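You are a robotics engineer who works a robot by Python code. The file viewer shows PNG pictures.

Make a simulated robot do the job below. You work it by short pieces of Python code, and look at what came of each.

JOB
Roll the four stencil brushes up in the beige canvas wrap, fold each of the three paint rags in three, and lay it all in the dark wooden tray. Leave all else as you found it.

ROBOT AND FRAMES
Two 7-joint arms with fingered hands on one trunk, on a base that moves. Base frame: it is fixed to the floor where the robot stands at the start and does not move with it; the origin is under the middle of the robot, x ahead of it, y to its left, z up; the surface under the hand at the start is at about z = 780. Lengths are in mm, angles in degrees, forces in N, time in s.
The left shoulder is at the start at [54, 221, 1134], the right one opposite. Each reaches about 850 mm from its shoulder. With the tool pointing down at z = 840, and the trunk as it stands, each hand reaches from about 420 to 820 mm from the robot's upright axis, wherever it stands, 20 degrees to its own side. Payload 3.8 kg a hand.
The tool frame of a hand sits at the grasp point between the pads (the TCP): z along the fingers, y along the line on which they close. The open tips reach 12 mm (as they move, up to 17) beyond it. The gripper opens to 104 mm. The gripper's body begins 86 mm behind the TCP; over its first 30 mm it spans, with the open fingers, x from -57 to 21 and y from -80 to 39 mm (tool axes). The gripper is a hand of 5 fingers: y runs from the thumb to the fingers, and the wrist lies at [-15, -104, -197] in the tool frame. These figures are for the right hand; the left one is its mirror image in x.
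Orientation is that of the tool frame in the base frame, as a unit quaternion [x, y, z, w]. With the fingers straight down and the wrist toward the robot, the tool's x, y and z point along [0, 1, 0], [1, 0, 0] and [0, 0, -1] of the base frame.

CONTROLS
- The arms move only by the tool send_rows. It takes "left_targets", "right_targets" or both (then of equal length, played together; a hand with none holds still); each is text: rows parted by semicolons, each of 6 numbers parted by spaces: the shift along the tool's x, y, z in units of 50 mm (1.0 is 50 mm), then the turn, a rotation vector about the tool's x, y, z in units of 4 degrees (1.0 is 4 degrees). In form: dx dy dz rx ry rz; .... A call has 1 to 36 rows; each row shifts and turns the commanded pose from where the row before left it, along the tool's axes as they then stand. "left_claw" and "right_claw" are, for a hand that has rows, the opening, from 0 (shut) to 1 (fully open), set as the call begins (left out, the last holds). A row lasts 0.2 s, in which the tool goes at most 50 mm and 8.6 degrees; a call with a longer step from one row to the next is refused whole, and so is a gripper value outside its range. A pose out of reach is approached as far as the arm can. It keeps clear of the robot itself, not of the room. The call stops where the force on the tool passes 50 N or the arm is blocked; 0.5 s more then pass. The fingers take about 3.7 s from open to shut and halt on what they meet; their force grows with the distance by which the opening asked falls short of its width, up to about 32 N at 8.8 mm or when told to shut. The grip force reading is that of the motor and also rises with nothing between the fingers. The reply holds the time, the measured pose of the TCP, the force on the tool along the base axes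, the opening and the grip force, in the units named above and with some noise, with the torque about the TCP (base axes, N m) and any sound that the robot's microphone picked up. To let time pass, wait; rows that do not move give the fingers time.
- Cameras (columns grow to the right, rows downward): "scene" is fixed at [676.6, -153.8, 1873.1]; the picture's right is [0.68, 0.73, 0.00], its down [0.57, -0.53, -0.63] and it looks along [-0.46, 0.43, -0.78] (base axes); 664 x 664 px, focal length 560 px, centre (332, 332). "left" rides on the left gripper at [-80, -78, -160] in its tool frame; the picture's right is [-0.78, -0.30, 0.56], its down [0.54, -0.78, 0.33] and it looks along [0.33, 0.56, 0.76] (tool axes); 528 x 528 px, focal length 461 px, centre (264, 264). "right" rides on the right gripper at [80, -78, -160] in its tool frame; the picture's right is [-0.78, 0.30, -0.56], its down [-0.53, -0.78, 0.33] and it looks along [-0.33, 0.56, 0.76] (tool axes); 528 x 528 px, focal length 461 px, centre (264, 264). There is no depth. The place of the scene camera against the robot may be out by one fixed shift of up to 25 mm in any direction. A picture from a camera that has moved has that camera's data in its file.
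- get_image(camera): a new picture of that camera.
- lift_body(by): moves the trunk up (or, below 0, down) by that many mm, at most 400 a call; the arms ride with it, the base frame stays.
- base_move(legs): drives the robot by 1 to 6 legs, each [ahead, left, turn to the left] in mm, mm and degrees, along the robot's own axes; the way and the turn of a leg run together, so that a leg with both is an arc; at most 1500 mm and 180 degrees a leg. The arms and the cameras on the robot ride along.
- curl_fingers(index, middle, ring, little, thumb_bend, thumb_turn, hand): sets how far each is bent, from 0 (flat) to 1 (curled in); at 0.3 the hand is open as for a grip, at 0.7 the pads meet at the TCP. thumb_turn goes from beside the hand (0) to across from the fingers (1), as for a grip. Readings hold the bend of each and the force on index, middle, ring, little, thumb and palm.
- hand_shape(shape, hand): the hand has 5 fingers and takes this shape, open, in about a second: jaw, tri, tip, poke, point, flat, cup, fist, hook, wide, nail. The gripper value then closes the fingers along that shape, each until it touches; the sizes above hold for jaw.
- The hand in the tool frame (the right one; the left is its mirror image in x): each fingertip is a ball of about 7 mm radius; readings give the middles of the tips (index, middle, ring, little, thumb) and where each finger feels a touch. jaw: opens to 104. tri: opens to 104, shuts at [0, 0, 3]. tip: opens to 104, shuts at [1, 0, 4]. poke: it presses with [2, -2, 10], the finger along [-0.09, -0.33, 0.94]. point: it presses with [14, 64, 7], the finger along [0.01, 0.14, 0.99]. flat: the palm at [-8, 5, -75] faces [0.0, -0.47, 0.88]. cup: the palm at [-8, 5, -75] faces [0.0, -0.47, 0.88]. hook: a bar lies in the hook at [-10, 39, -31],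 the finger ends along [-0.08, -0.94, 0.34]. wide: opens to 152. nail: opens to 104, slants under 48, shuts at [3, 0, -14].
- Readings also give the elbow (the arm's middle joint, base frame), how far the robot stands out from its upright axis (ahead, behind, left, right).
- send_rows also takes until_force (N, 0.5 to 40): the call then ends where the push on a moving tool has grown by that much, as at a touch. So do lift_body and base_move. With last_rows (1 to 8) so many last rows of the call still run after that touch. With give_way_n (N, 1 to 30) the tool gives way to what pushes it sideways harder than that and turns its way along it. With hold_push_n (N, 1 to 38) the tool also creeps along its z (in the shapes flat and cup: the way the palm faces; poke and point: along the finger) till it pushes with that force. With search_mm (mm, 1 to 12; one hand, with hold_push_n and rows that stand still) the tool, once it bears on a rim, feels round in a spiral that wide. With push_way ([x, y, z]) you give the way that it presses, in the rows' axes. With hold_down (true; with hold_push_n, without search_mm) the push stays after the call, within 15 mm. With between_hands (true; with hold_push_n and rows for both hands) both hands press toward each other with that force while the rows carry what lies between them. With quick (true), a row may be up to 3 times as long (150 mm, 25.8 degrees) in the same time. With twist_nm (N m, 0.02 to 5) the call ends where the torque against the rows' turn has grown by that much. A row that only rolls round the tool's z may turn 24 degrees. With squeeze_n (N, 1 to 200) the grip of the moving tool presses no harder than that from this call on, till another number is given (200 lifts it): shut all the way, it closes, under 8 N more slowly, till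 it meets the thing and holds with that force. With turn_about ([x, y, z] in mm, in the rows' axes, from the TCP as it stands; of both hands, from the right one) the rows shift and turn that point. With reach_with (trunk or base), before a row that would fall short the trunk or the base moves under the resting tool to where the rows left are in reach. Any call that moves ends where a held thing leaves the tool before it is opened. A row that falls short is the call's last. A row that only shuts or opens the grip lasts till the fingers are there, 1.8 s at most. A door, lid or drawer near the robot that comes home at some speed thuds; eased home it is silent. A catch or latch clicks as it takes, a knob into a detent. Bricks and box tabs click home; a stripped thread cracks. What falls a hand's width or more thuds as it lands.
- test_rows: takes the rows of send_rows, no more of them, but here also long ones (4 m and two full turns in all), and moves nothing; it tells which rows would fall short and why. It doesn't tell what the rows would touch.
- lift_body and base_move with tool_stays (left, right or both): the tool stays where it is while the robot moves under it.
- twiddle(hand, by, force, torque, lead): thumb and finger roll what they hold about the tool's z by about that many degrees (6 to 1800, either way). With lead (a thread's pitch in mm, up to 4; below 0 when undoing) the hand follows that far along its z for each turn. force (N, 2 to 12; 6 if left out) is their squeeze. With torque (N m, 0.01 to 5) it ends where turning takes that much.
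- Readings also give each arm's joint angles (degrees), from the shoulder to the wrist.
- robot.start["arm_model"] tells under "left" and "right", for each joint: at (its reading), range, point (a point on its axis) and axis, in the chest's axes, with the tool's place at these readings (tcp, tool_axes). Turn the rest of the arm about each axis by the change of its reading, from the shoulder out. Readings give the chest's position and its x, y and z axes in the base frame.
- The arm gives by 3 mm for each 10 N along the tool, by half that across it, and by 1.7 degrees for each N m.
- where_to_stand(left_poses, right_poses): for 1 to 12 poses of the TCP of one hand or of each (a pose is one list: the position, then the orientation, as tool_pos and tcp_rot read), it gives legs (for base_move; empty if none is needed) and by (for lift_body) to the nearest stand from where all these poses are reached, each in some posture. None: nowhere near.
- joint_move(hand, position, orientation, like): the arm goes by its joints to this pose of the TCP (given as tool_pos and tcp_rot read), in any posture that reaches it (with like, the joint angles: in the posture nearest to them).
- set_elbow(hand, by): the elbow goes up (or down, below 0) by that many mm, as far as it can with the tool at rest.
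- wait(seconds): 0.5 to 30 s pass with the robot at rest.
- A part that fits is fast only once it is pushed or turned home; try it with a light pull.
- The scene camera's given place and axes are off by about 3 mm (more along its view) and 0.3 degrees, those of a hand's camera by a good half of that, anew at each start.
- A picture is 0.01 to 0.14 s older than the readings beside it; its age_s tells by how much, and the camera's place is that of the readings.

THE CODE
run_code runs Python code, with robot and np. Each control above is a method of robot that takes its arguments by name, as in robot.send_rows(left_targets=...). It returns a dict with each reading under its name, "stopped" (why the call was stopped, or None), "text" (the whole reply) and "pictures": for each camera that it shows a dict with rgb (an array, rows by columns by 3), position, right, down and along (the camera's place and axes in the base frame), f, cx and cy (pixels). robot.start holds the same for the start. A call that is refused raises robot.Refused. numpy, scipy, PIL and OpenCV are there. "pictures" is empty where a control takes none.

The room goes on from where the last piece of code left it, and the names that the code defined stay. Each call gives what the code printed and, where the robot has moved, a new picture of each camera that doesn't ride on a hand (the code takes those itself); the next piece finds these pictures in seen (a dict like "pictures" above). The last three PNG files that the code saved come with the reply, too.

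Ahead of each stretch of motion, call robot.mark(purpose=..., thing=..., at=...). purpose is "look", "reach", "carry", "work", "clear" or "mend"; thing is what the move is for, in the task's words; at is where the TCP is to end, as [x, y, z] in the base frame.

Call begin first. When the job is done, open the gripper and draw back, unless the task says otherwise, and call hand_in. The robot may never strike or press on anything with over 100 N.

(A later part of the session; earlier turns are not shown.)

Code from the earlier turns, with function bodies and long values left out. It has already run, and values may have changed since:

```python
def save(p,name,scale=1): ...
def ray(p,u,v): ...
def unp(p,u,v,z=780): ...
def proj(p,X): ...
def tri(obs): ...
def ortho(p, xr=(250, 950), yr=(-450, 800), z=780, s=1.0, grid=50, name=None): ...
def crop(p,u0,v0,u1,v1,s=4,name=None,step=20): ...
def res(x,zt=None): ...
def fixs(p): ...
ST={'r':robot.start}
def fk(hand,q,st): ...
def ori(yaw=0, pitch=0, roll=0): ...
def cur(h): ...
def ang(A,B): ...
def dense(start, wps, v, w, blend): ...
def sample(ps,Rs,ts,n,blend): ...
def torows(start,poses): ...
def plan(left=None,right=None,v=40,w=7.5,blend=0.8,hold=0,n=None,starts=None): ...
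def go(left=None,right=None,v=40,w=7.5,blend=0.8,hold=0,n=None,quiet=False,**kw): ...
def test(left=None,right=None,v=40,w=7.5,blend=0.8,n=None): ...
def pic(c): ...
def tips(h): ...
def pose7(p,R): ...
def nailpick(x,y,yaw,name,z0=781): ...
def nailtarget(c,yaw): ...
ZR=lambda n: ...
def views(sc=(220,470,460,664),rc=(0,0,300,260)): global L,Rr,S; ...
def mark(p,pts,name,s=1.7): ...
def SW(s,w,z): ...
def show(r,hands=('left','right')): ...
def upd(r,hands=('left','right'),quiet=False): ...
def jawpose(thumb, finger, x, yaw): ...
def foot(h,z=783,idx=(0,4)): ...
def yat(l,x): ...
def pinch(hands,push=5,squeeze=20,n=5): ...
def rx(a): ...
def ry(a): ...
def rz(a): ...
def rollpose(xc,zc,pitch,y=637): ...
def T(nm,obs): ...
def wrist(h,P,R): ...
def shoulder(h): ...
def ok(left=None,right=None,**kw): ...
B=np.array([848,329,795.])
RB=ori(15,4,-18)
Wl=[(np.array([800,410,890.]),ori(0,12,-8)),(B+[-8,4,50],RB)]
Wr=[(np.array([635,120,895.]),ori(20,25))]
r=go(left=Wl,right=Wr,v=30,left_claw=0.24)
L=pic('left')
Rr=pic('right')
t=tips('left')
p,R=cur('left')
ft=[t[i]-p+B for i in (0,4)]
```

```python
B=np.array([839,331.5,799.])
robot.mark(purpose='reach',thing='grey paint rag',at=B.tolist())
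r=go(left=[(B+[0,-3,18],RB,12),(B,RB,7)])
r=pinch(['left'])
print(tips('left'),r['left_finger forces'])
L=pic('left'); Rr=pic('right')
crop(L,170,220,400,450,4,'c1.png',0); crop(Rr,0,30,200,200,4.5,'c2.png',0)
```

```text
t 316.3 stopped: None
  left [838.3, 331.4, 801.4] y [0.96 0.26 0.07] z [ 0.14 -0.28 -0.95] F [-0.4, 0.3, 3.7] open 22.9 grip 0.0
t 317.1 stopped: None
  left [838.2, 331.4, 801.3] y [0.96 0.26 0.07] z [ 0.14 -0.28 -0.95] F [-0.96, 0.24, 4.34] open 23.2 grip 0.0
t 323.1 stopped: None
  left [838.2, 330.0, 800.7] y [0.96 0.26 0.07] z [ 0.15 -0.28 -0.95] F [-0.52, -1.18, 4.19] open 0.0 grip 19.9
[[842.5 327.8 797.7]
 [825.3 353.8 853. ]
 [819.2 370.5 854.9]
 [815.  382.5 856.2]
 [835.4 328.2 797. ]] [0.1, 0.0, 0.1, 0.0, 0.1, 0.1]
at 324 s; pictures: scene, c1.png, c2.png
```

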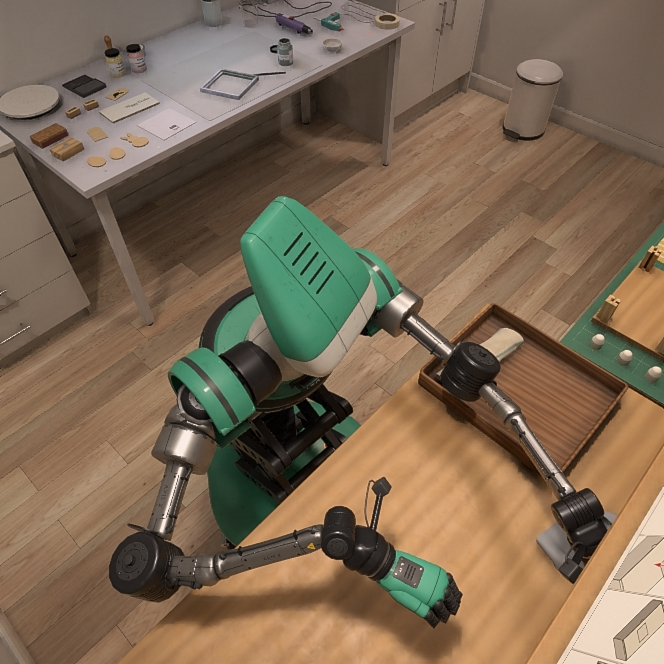

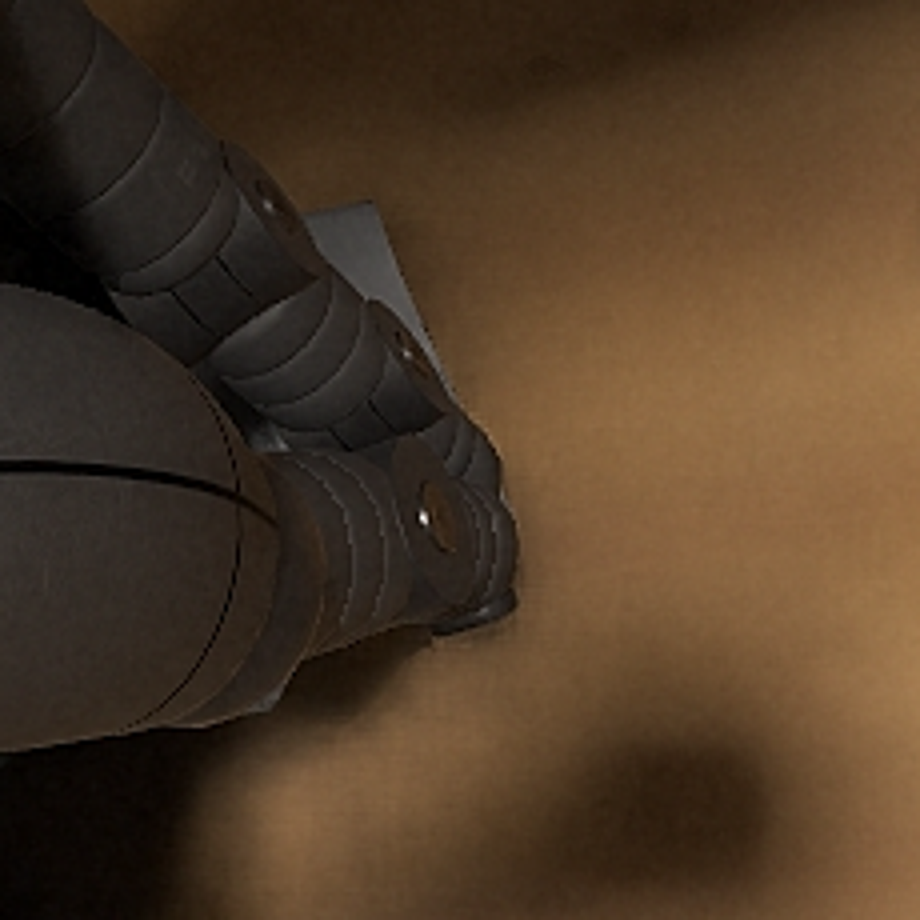

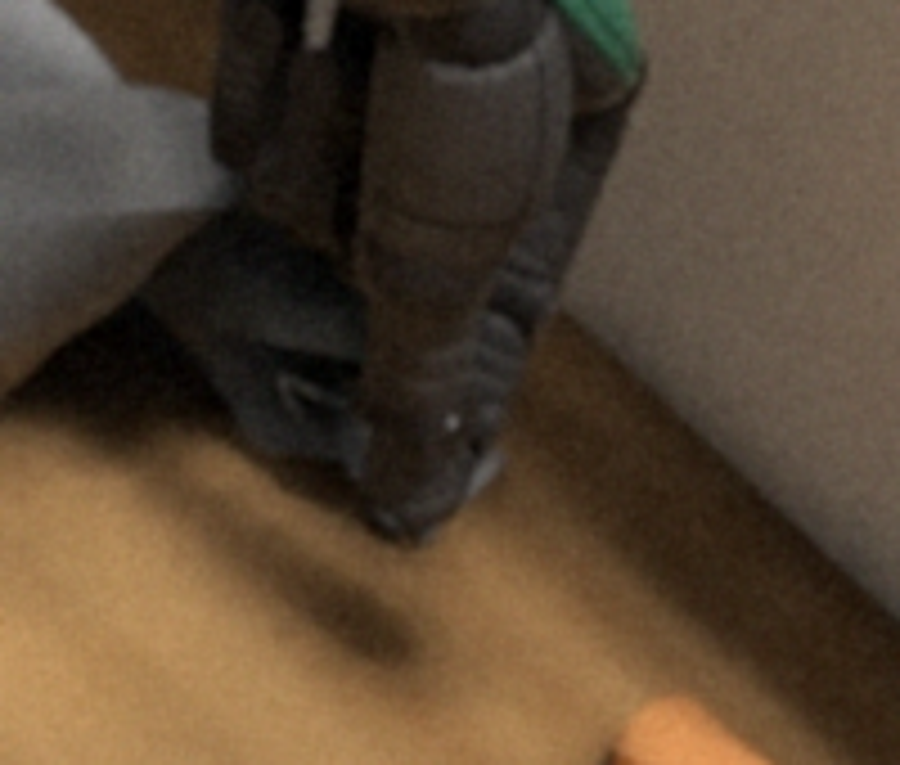

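```python
p,R=cur('left')
robot.mark(purpose='carry',thing='grey paint rag',at=[580,330,1150])
r=go(left=[(p+[-3,0,25],R,10),(p+[-40,0,75],ori(10,15,-10),25)])
L=pic('left'); Rr=pic('right')
save(L,'l.png',1.6); crop(Rr,0,0,260,260,3.5,'c2.png',0)
```

```text
t 327.1 stopped: None
  left [799.2, 331.1, 873.1] y [0.95 0.17 0.26] z [ 0.28 -0.12 -0.95] F [-0.2, 0.0, 0.1] open 0.0 grip 3.1
at 327 s; pictures: scene, l.png, c2.png
```

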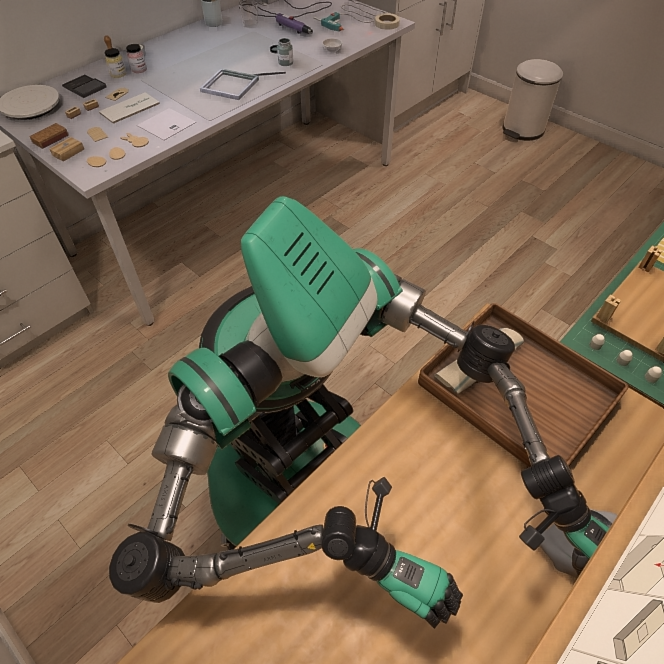

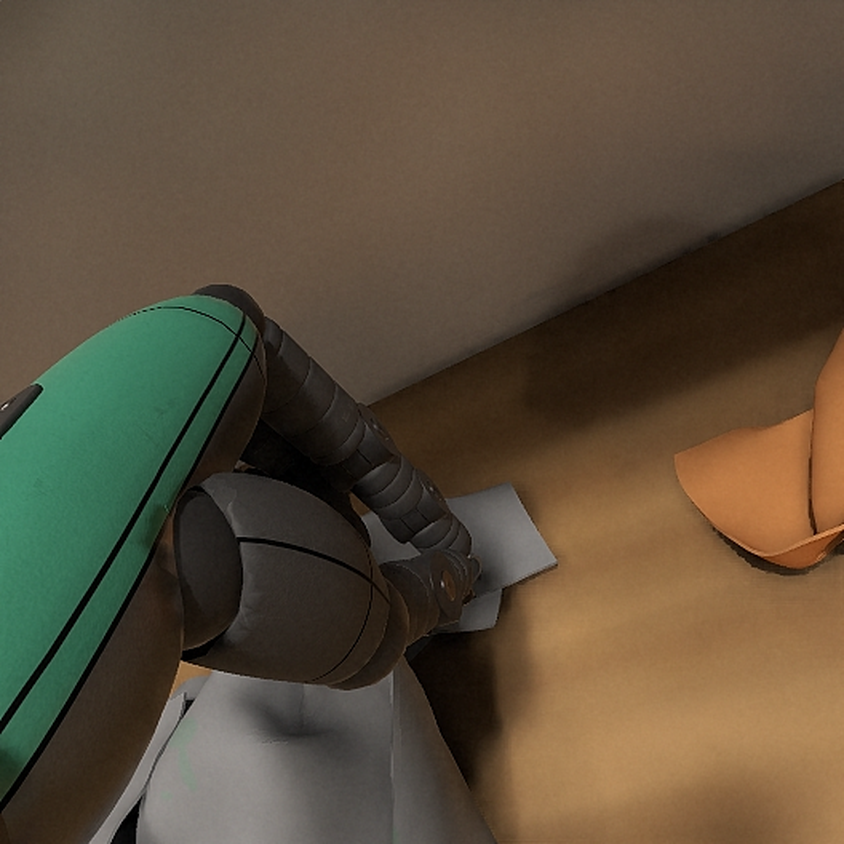

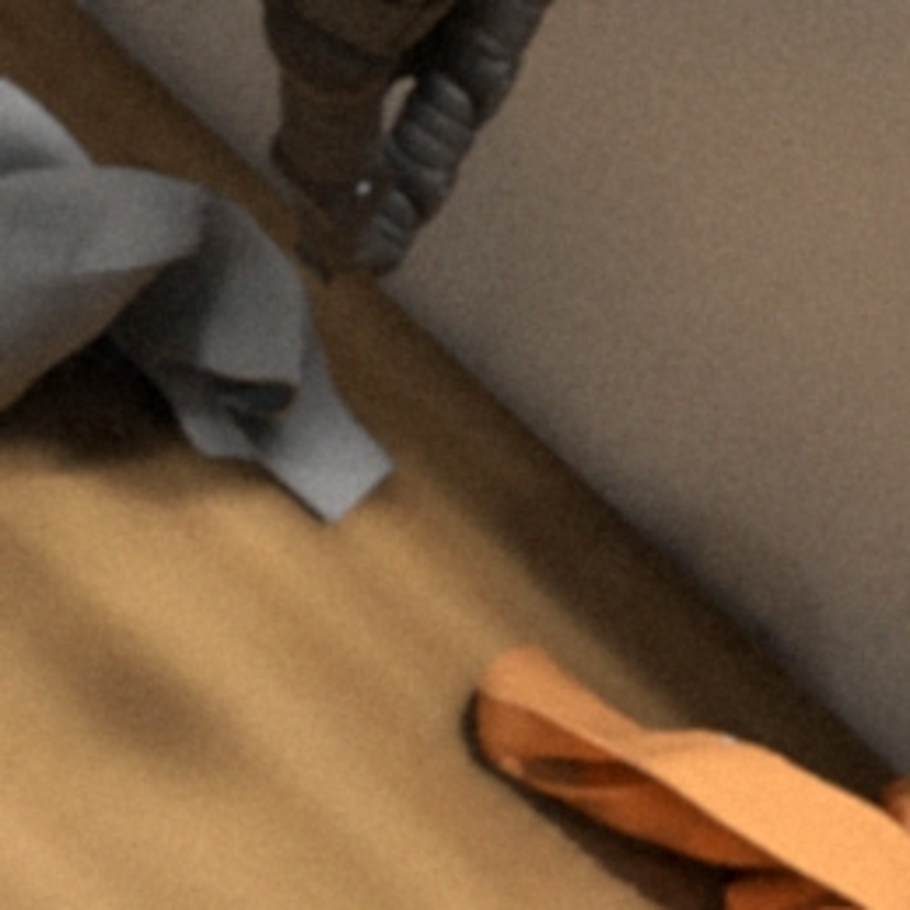

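```python
a=ortho(L,(790,910),(290,390),z=790,s=7,grid=10,name='o1.png')
print(T('B',[(L,557/1.6,564/1.6),(Rr,335/3.5,522/3.5)]), T('far',[(L,512/1.6,483/1.6),(Rr,395/3.5,468/3.5)]))
crop(L,230,270,380,420,6,'c1.png',10)
print(ST['r']['left_fingertips'],ST['r']['left_bend'])
```

```text
B [856. 327. 771.] [[2.2, -1.9], [-1.9, -1.0]]
far [905. 342. 769.] [[1.0, -1.0], [-1.0, -0.5]]
[855.97733904 326.88323637 771.12657836] [904.82511341 342.30229157 769.2574308 ]
[[-2.1, 3.4, 4.1], [8.9, -3.9, -50.9], [24.7, -6.9, -58.7], [36.2, -6.9, -64.6], [1.5, -5.6, 2.1]] [0.7, 0.96, 0.98, 0.98, 0.7, 1.0]
at 327 s; pictures: o1.png, c1.png
```

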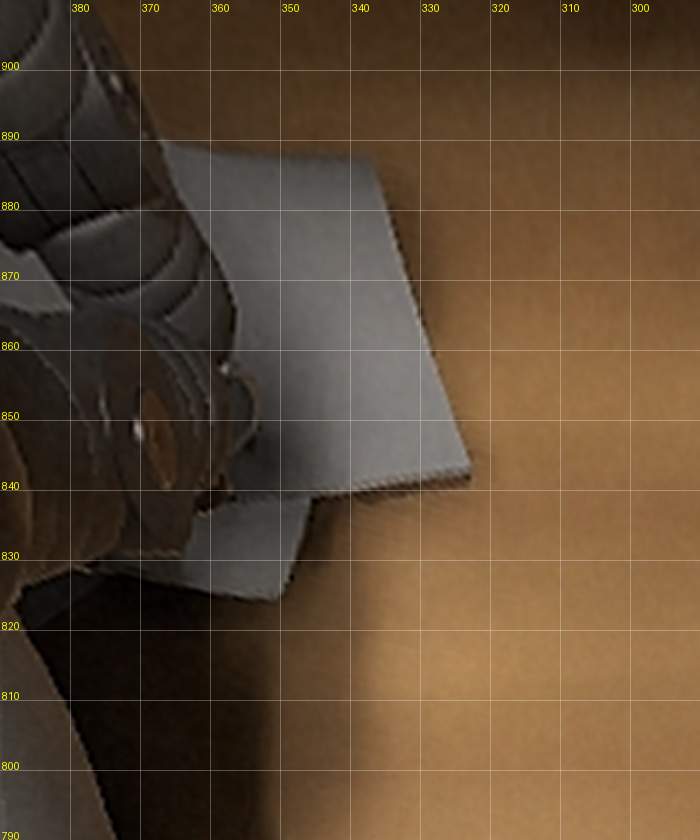

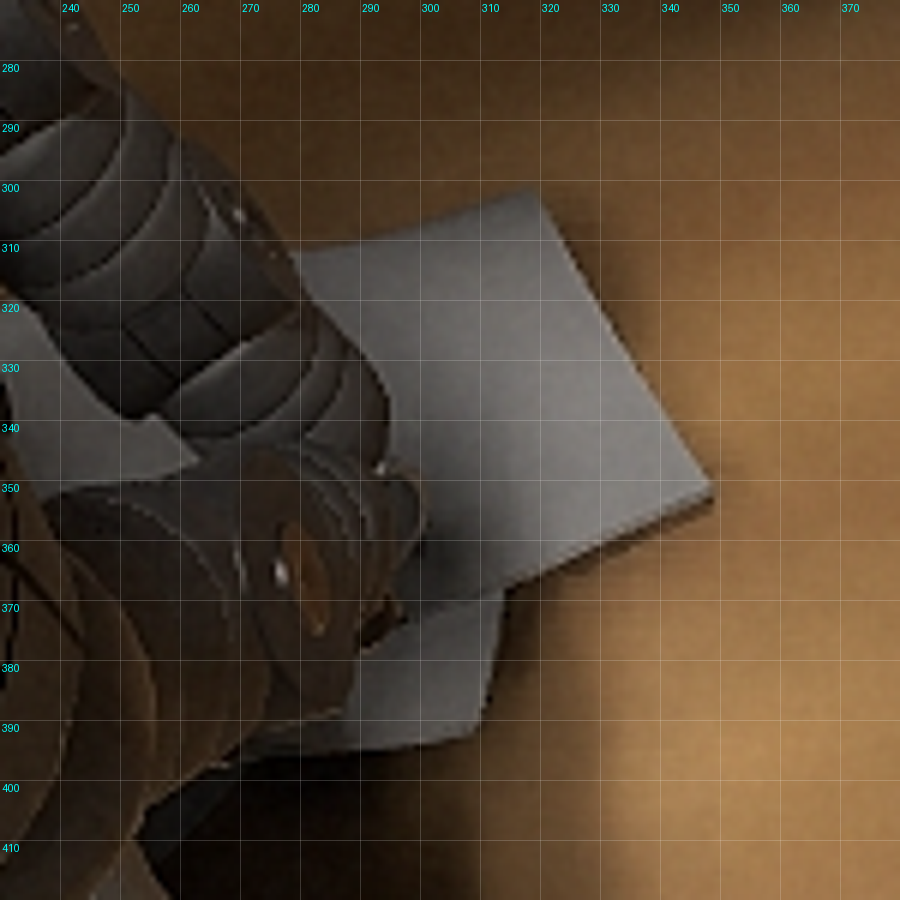

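```python
B=np.array([861,336.5,801.])
for y,p_,ro in [(16,6,-18),(18,6,-22),(20,7,-24),(22,7,-26)]:
    R=ori(y,p_,ro)
    print(y,p_,ro,round(np.linalg.norm(wrist('left',B+[0,0,-4],R)-shoulder('left'))),ok(left=[(B+[-10,-3,35],R),(B+[0,0,-4],R)]))
```

```text
16 6 -18 624 (True, 'every row is in reach')
18 6 -22 618 (True, 'every row is in reach')
20 7 -24 613 (True, 'every row is in reach')
22 7 -26 609 (True, 'every row is in reach')
at 327 s; pictures: scene
```

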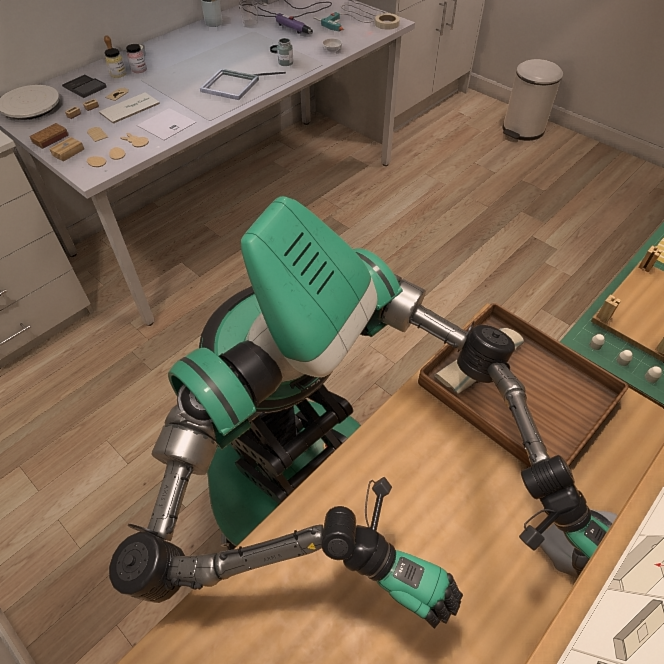

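```python
RB=ori(17,6,-20)
robot.mark(purpose='mend',thing='grey paint rag',at=B.tolist())
r=go(left=[(B+[-6,-5,28],RB,18),(B+[0,0,2],RB,8)],left_claw=0.22)
r=upd(robot.send_rows(left_targets=ZR(3),hold_push_n=7),['left'])
print(tips('left'),r['left_finger forces'])
L=pic('left'); Rr=pic('right')
crop(L,170,220,400,450,4,'c1.png',0); crop(Rr,0,30,200,200,4.5,'c2.png',0); ortho(L,(790,910),(290,390),z=790,s=7,grid=10,name='o1.png')
```

```text
t 329.3 stopped: None
  left [860.3, 336.3, 803.8] y [0.95 0.29 0.1 ] z [ 0.19 -0.3  -0.94] F [0.0, -0.2, 0.1] open 24.0 grip 0.1
t 330.4 stopped: None
  left [860.7, 334.5, 801.6] y [0.95 0.29 0.1 ] z [ 0.19 -0.3  -0.94] F [-0.77, 1.05, 4.01] open 21.8 grip 0.0
[[879.1 339.7 800.5]
 [845.8 356.2 842. ]
 [837.8 371.3 843.7]
 [832.3 384.2 846. ]
 [844.1 328.5 796.3]] [0.0, 0.0, 0.0, 0.0, 4.0, 0.1]
at 330 s; pictures: scene, c1.png, c2.png, o1.png
```

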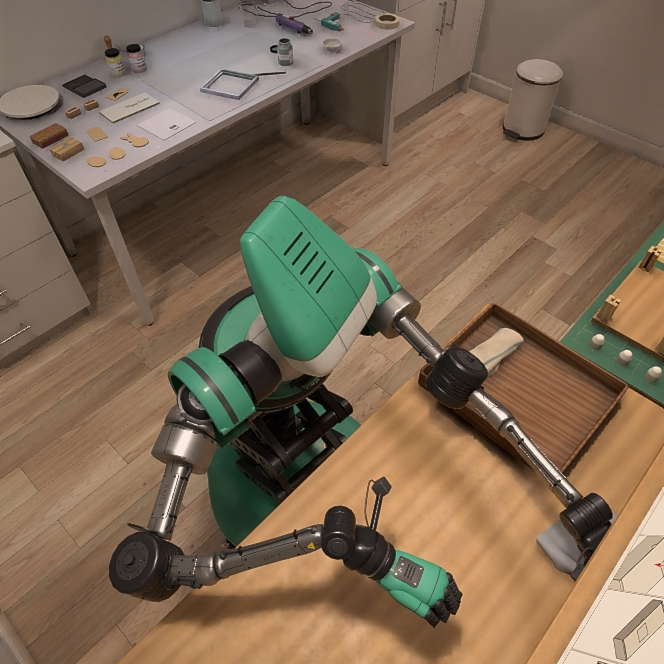

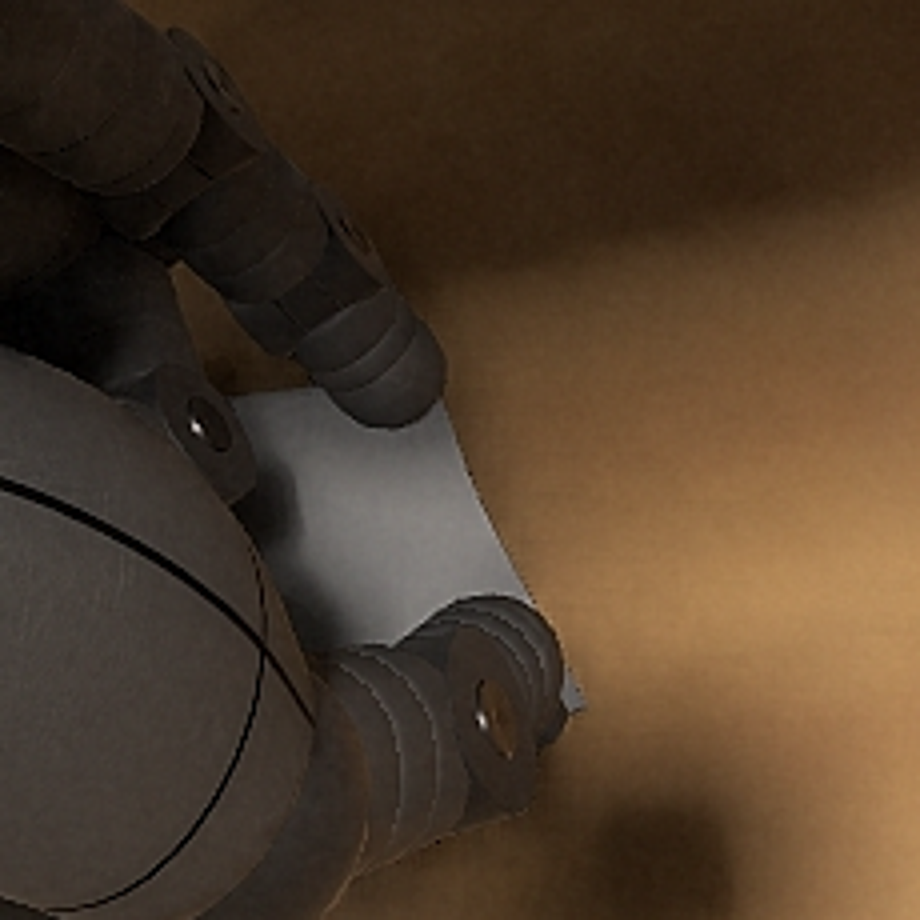

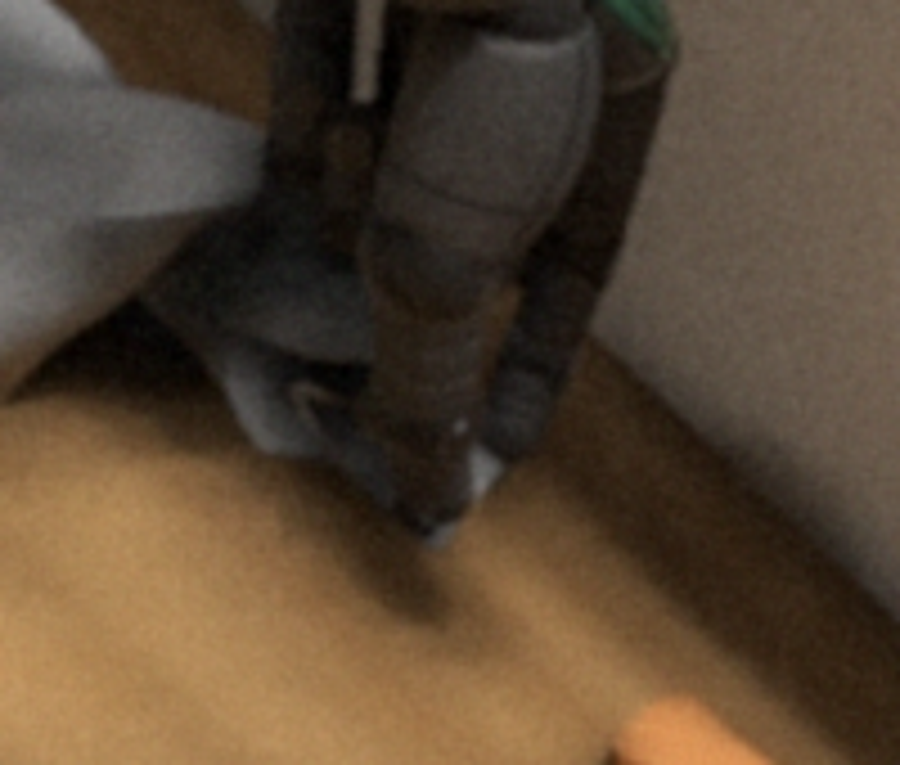

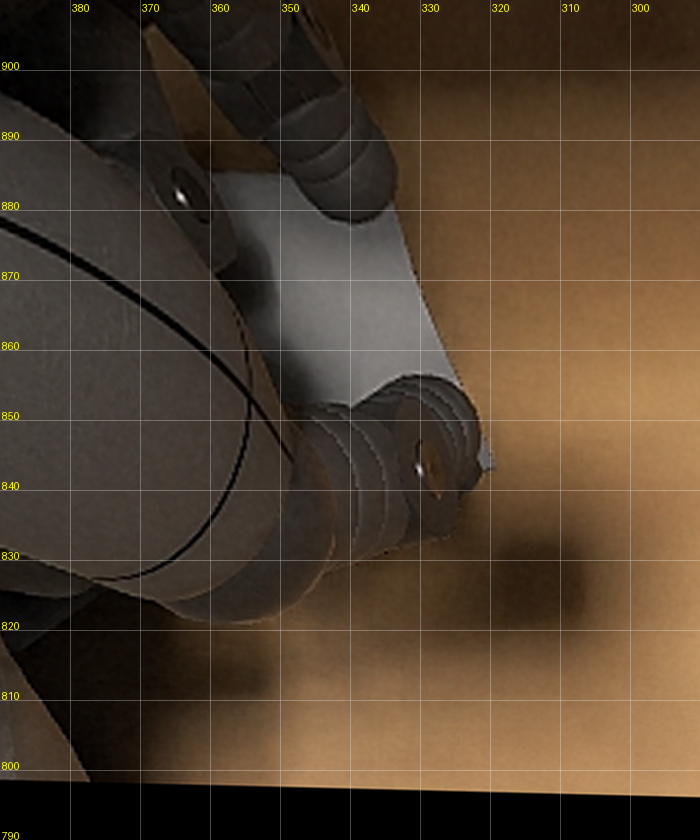

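```python
p,R=cur('left'); th=tips('left')[4]; tt=np.array(ST['r']['left_fingertips'][4])
for y,p_,ro in [(17,1,-20),(18,1,-25),(19,1,-28)]:
    R2=ori(y,p_,ro); P2=th+[1,0,0]-R2@tt
    print(y,p_,ro,P2.round(1),round(np.linalg.norm(wrist('left',P2,R2)-shoulder('left'))),ok(left=[(P2+[0,0,-2],R2)]),(P2+R2@np.array(ST['r']['left_fingertips'][0])).round(1))
```

```text
17 1 -20 [862.1 334.7 800.1] 638 (False, 'left hand would fall short: row 1 (row 1: the arm is stretched; short by 4.0 mm and 5.0 degrees; the last pose is in reach with the trunk moved by -50.0 mm; with reach_wi') [880.3 339.9 797.4]
18 1 -25 [861.9 335.3 800. ] 630 (False, 'left hand would fall short: row 1 (row 1: the arm is stretched; short by 3.0 mm and 5.0 degrees; the last pose is in reach with the trunk moved by -50.0 mm; with reach_wi') [880.1 340.5 797.3]
19 1 -28 [861.7 335.7 799.9] 625 (True, 'every row is in reach') [879.9 341.1 797.3]
at 330 s; pictures: scene
```

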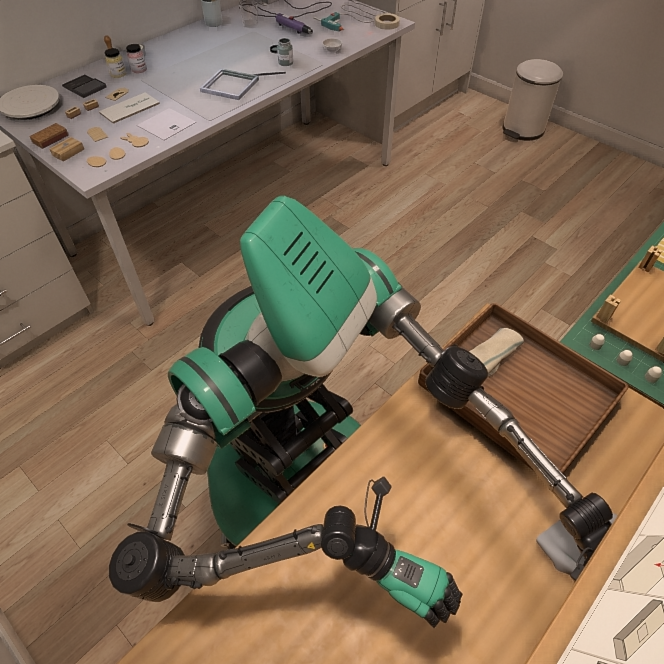

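```python
RB=ori(19,1,-29); P2=th+[-1,0.5,0.5]-RB@tt
r=go(left=[(P2,RB)],n=3)
r=upd(robot.send_rows(left_targets=ZR(3),hold_push_n=7),['left'])
print(tips('left')[[0,4]],r['left_finger forces'])
r=upd(robot.send_rows(left_targets=ZR(4),left_claw=0,squeeze_n=20,hold_push_n=7),['left'])
print(tips('left')[[0,4]],r['left_finger forces'],r['left_fingertips'])
L=pic('left'); Rr=pic('right')
crop(L,170,220,400,450,4,'c1.png',0); crop(Rr,0,30,200,200,4.5,'c2.png',0)
```

```text
t 331.5 stopped: None
  left [860.7, 336.1, 799.6] y [0.94 0.33 0.02] z [ 0.18 -0.45 -0.87] F [1.1, 1.0, 5.5] open 22.4 grip 0.1
t 332.6 stopped: None
  left [861.0, 335.4, 800.0] y [0.94 0.33 0.02] z [ 0.17 -0.45 -0.87] F [1.09, 1.07, 6.04] open 22.1 grip 0.0
[[878.5 339.1 796.3]
 [843.7 327.5 797.2]] [0.0, 0.0, 0.0, 0.0, 4.7, 0.1]
t 335.5 stopped: None
  left [860.8, 333.3, 798.7] y [0.94 0.33 0.02] z [ 0.17 -0.46 -0.87] F [-0.25, -0.08, 6.58] open 0.0 grip 20.1
[[866.4 332.5 795.4]
 [856.  327.7 796.9]] [0.6, 0.0, 0.0, 0.0, 2.4, 0.1] [[-0.6, 5.0, 4.2], [9.0, -2.7, -57.4], [25.0, -6.0, -65.8], [36.7, -6.8, -70.3], [-2.4, -6.4, 3.3]]
at 337 s; pictures: scene, c1.png, c2.png
```

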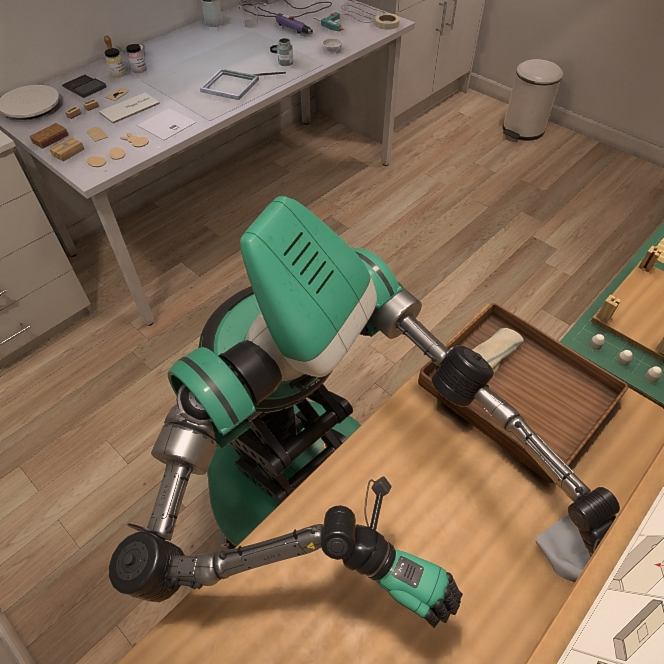

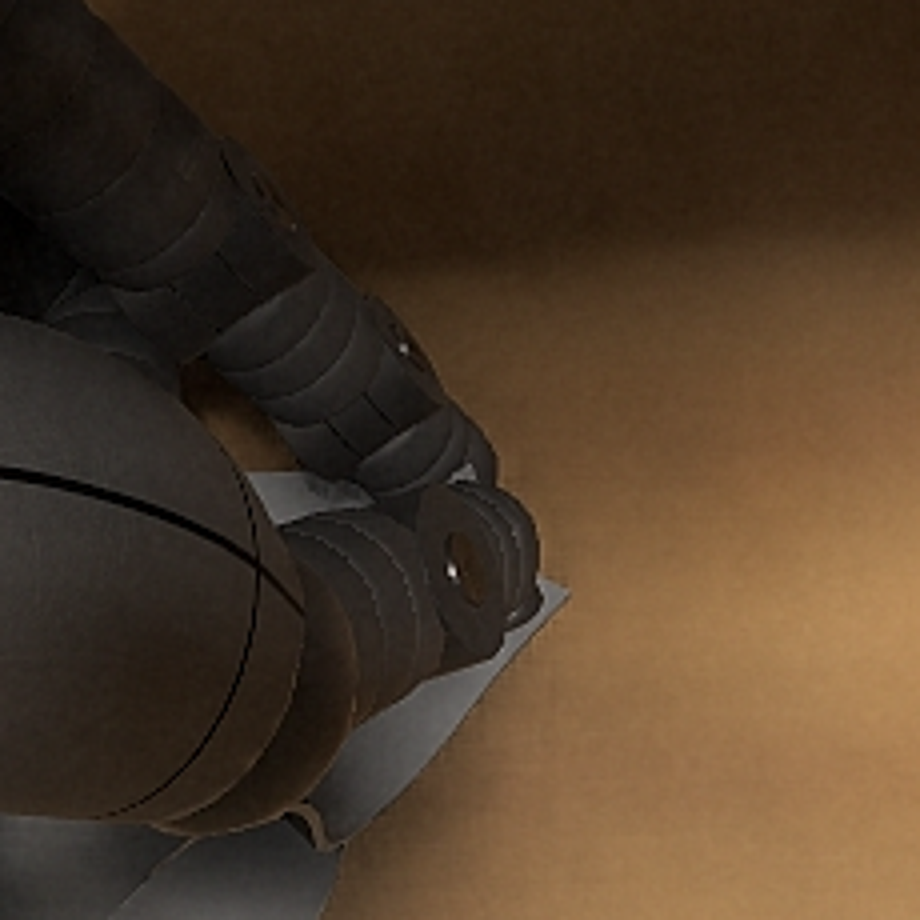

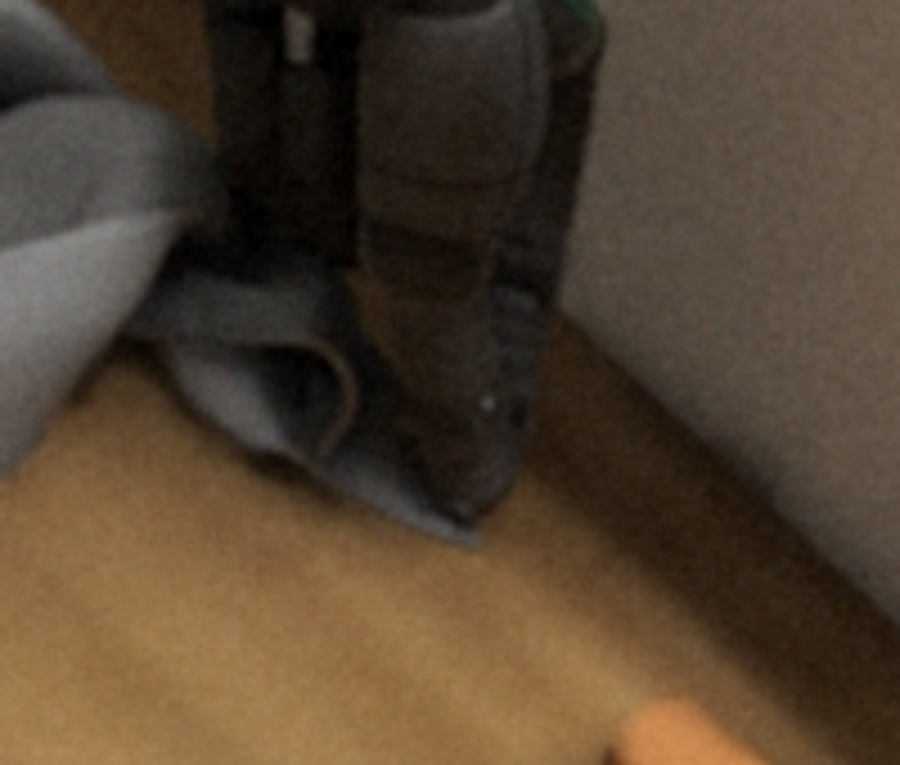

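```python
p,R=cur('left')
robot.mark(purpose='carry',thing='grey paint rag',at=[580,330,1150])
r=go(left=[(p+[-4,3,22],R,10),(p+[-60,-5,85],ori(10,18,-12),25)])
L=pic('left'); Rr=pic('right')
save(L,'l.png',1.6); crop(Rr,0,0,260,260,3.5,'c2.png',0); print(r['left_fingertips'])
```

```text
t 338.7 stopped: None
  left [801.2, 330.3, 878.2] y [0.94 0.16 0.3 ] z [ 0.33 -0.15 -0.93] F [-0.8, 0.2, -0.2] open 0.0 grip 9.3
[[-1.6, 4.1, 3.6], [9.4, -2.9, -59.4], [25.8, -4.3, -66.7], [36.3, -6.3, -71.0], [1.6, -6.9, 2.9]]
at 340 s; pictures: scene, l.png, c2.png
```

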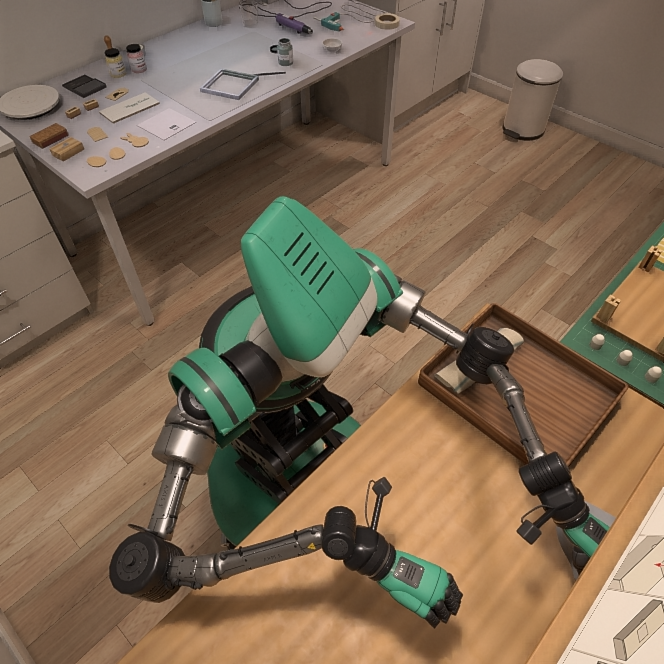

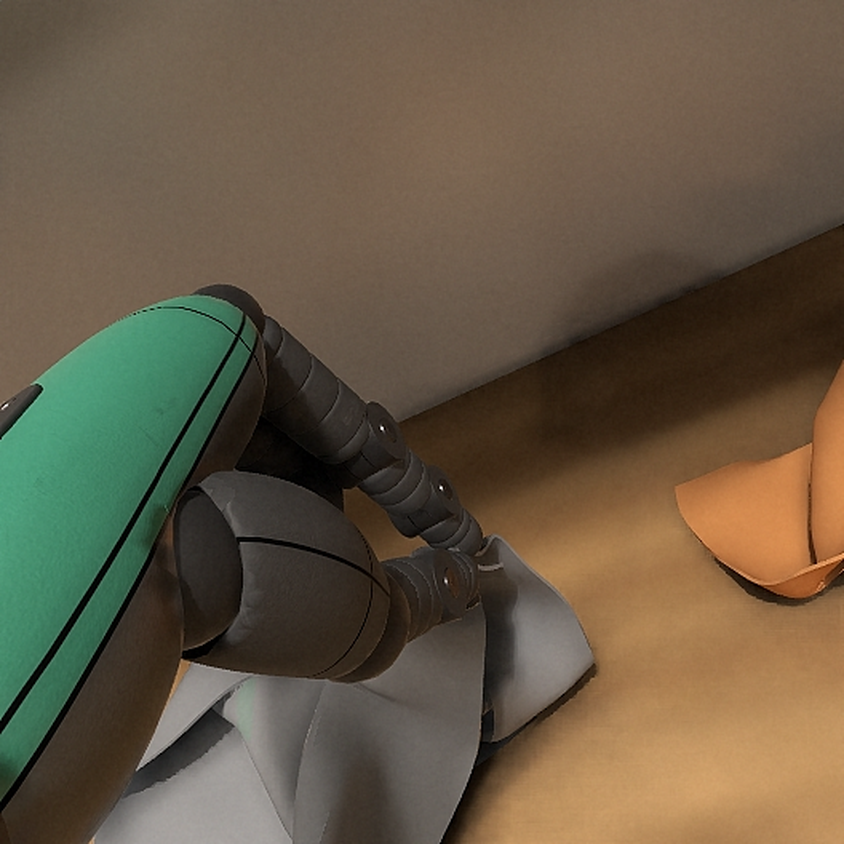

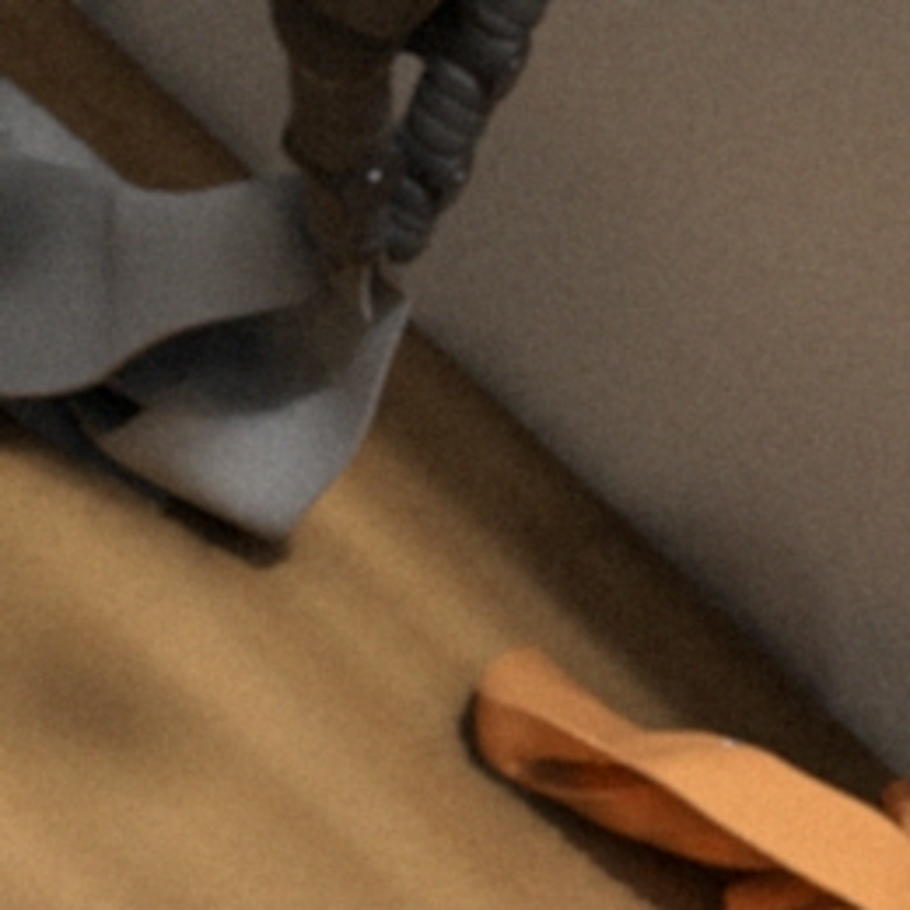

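```python
Wl=[(np.array([700,290,960.]),ori(-5,32,0)),(np.array([590,310,1020.]),ori(-15,48,0))]
Wr=[(np.array([540,40,880.]),ori(35,35))]
print(ok(left=Wl,right=Wr))
robot.mark(purpose='carry',thing='grey paint rag',at=[590,310,1190])
r=go(left=Wl,v=30)
print(r['left_elbow'])
r=upd(robot.lift_body(by=150,tool_stays='right'))
print(r['chest position'],r['left_elbow'],r['right_elbow'])
S=pic('scene'); L=pic('left'); Rr=pic('right')
save(L,'l.png',1.6); save(Rr,'r.png',1.6); crop(S,380,380,620,620,4,'c1.png',0)
```

```text
(True, 'every row is in reach')
t 341.9 stopped: None
  left [589.4, 309.6, 1019.6] y [ 0.64 -0.17  0.75] z [ 0.72 -0.19 -0.66] F [-0.2, 0.1, -0.2] open 0.0 grip 8.9
[333.8, 675.0, 935.2]
t 345.2 stopped: None
  left [590.2, 308.9, 1168.6] y [ 0.64 -0.17  0.75] z [ 0.72 -0.19 -0.66] F [-0.4, 0.0, -0.1] open 0.0 grip 9.2
  right [635.7, 119.4, 892.5] y [0.85 0.31 0.42] z [ 0.39  0.14 -0.91] F [-0.3, 0.5, 0.3] open 20.9 grip 0.0
[3.8, 267.0, 1143.6] [278.0, 601.9, 1004.0] [222.1, -168.0, 1047.0]
at 347 s; pictures: scene, l.png, r.png, c1.png
```

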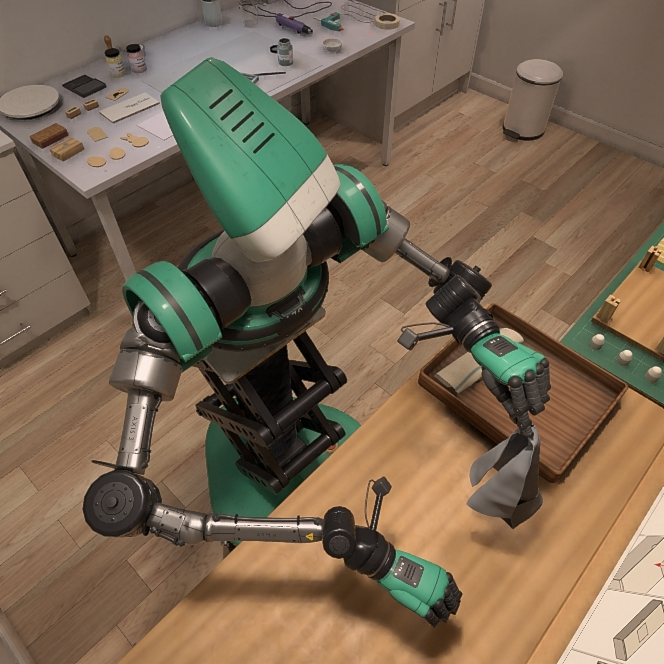

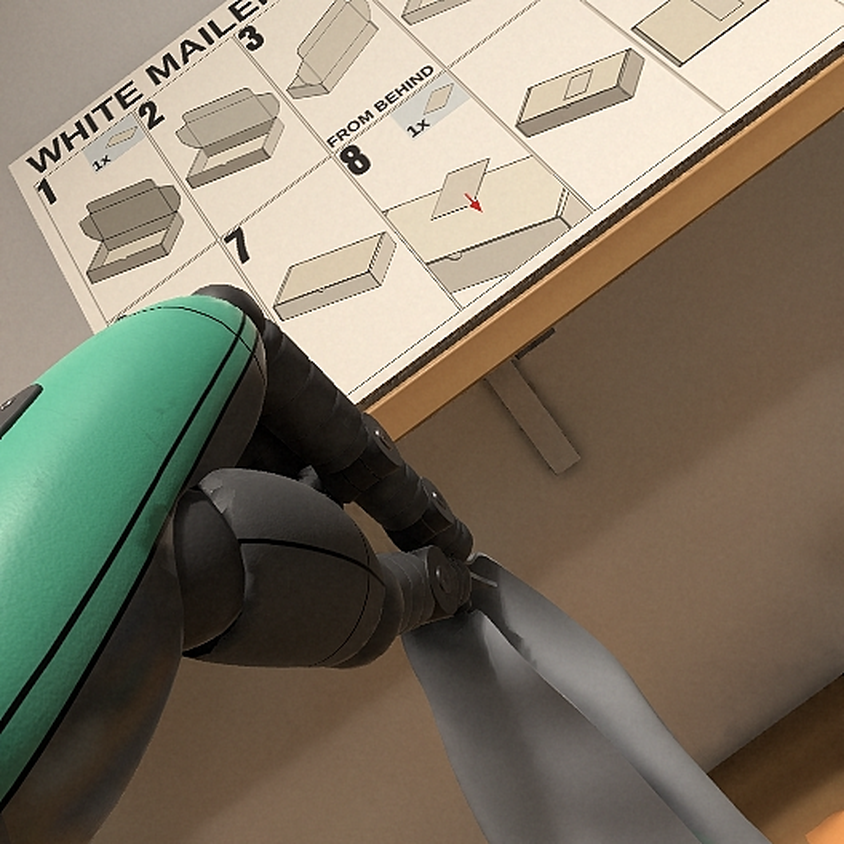

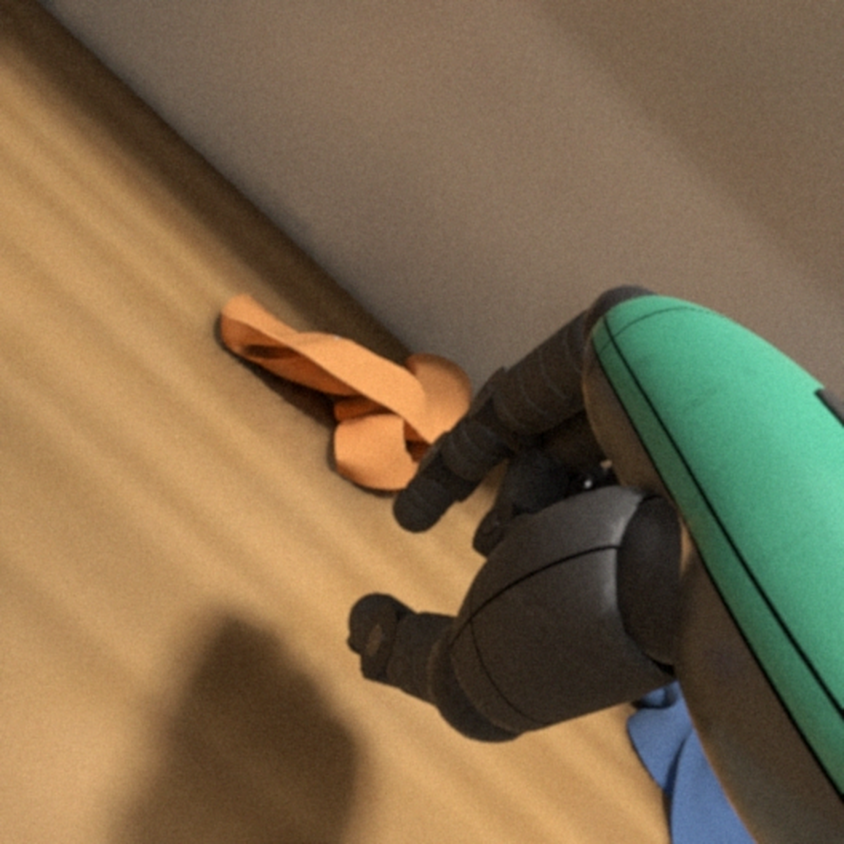

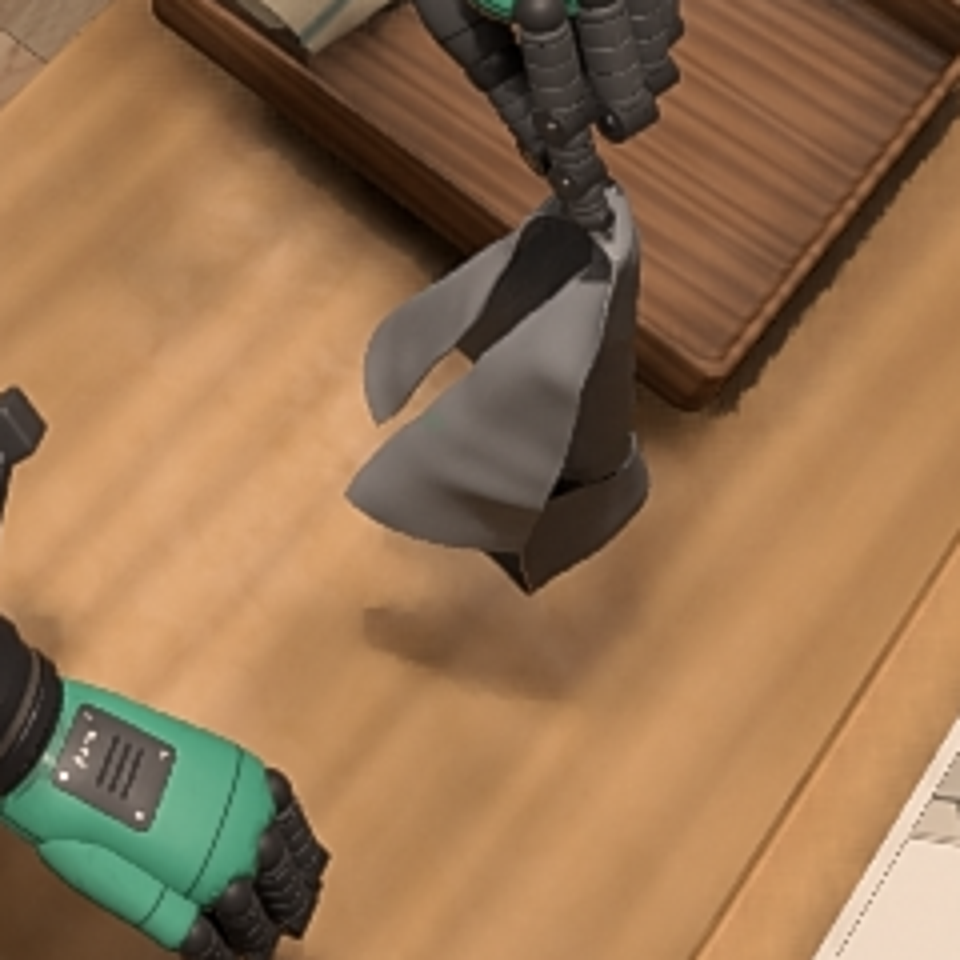

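```python
pB,_=cur('left')
for nm,uv in dict(E1=(466.75,503.5),E2=(475,486.2),low=(512.5,528.5),top=(532,436)).items():
    print(nm,[(unp(S,*uv,z).round().tolist(),int(np.linalg.norm(unp(S,*uv,z)-pB))) for z in (820,860,900,940,980)])
print(proj(S,pB))
# shelf edge
print(T('shelf',[(L,600/1.6,290/1.6),(S,600,570)]))
for z in (1150,1200,1250): print(z,unp(S,600,570,z).round())
```

```text
E1 [([564.0, 322.0, 820.0], 349), ([569.0, 304.0, 860.0], 309), ([574.0, 285.0, 900.0], 270), ([579.0, 267.0, 940.0], 232), ([584.0, 249.0, 980.0], 197)]
E2 [([553.0, 362.0, 820.0], 354), ([559.0, 342.0, 860.0], 311), ([564.0, 322.0, 900.0], 270), ([570.0, 303.0, 940.0], 229), ([575.0, 283.0, 980.0], 190)]
low [([654.0, 346.0, 820.0], 356), ([656.0, 327.0, 860.0], 315), ([657.0, 308.0, 900.0], 276), ([659.0, 289.0, 940.0], 239), ([660.0, 270.0, 980.0], 205)]
top [([566.0, 539.0, 820.0], 418), ([571.0, 512.0, 860.0], 370), ([576.0, 486.0, 900.0], 321), ([581.0, 459.0, 940.0], 273), ([586.0, 433.0, 980.0], 225)]
[521.0249798  427.19761795]
shelf [ 767.  201. 1187.] [[-4.8, 0.6], [-2.5, 1.8]]
[ 767.00130557  201.23956837 1187.13201367]
1150 [ 772.  225. 1150.]
1200 [ 767.  198. 1200.]
1250 [ 761.  172. 1250.]
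at 347 s; pictures: none, as the robot has not moved
```

```python
CAMT={'left':([-80,-78,-160],[-0.78,-0.30,0.56],[0.54,-0.78,0.33],[0.33,0.56,0.76]),'right':([80,-78,-160],[-0.78,0.30,-0.56],[-0.53,-0.78,0.33],[-0.33,0.56,0.76])}
def vcam(h,P,R):
    c=[np.array(x,float) for x in CAMT[h]]
    return dict(position=np.array(P)+R@c[0],right=R@c[1],down=R@c[2],along=R@c[3],f=461,cx=264,cy=264)
E1=np.array([578,272,930.]); E2=np.array([568,308,930.]); LOW=np.array([655,335,840.])
for yw,pt,ro in [(-35,10,45),(-40,10,55),(-30,15,45)]:
    R=ori(yw,pt,ro); P=E1-R[:,2]*60-R[:,0]*25
    c=vcam('right',P,R)
    print(yw,pt,ro,P.round(),c['position'].round(),wrist('right',P,R).round(),[proj(c,X).round().tolist() for X in (E1,E2,LOW,E1+[5,15,100])],ok(right=[(np.array([540,150,930.]),ori(-10,20,25)),(P,R),(E1,R)]))
```

```text
-35 10 45 [540. 225. 954.] [ 420.  240. 1108.] [ 352.  174. 1063.] [[149.0, 346.0], [75.0, 385.0], [86.0, 368.0], [32.0, 175.0]] (True, 'every row is in reach')
-40 10 55 [535. 225. 944.] [ 401.  227. 1085.] [ 334.  172. 1025.] [[149.0, 346.0], [80.0, 392.0], [106.0, 391.0], [-0.0, 182.0]] (True, 'every row is in reach')
-30 15 45 [542. 223. 954.] [ 411.  234. 1098.] [ 352.  160. 1051.] [[149.0, 346.0], [72.0, 377.0], [91.0, 370.0], [49.0, 161.0]] (True, 'every row is in reach')
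at 348 s; pictures: scene
```

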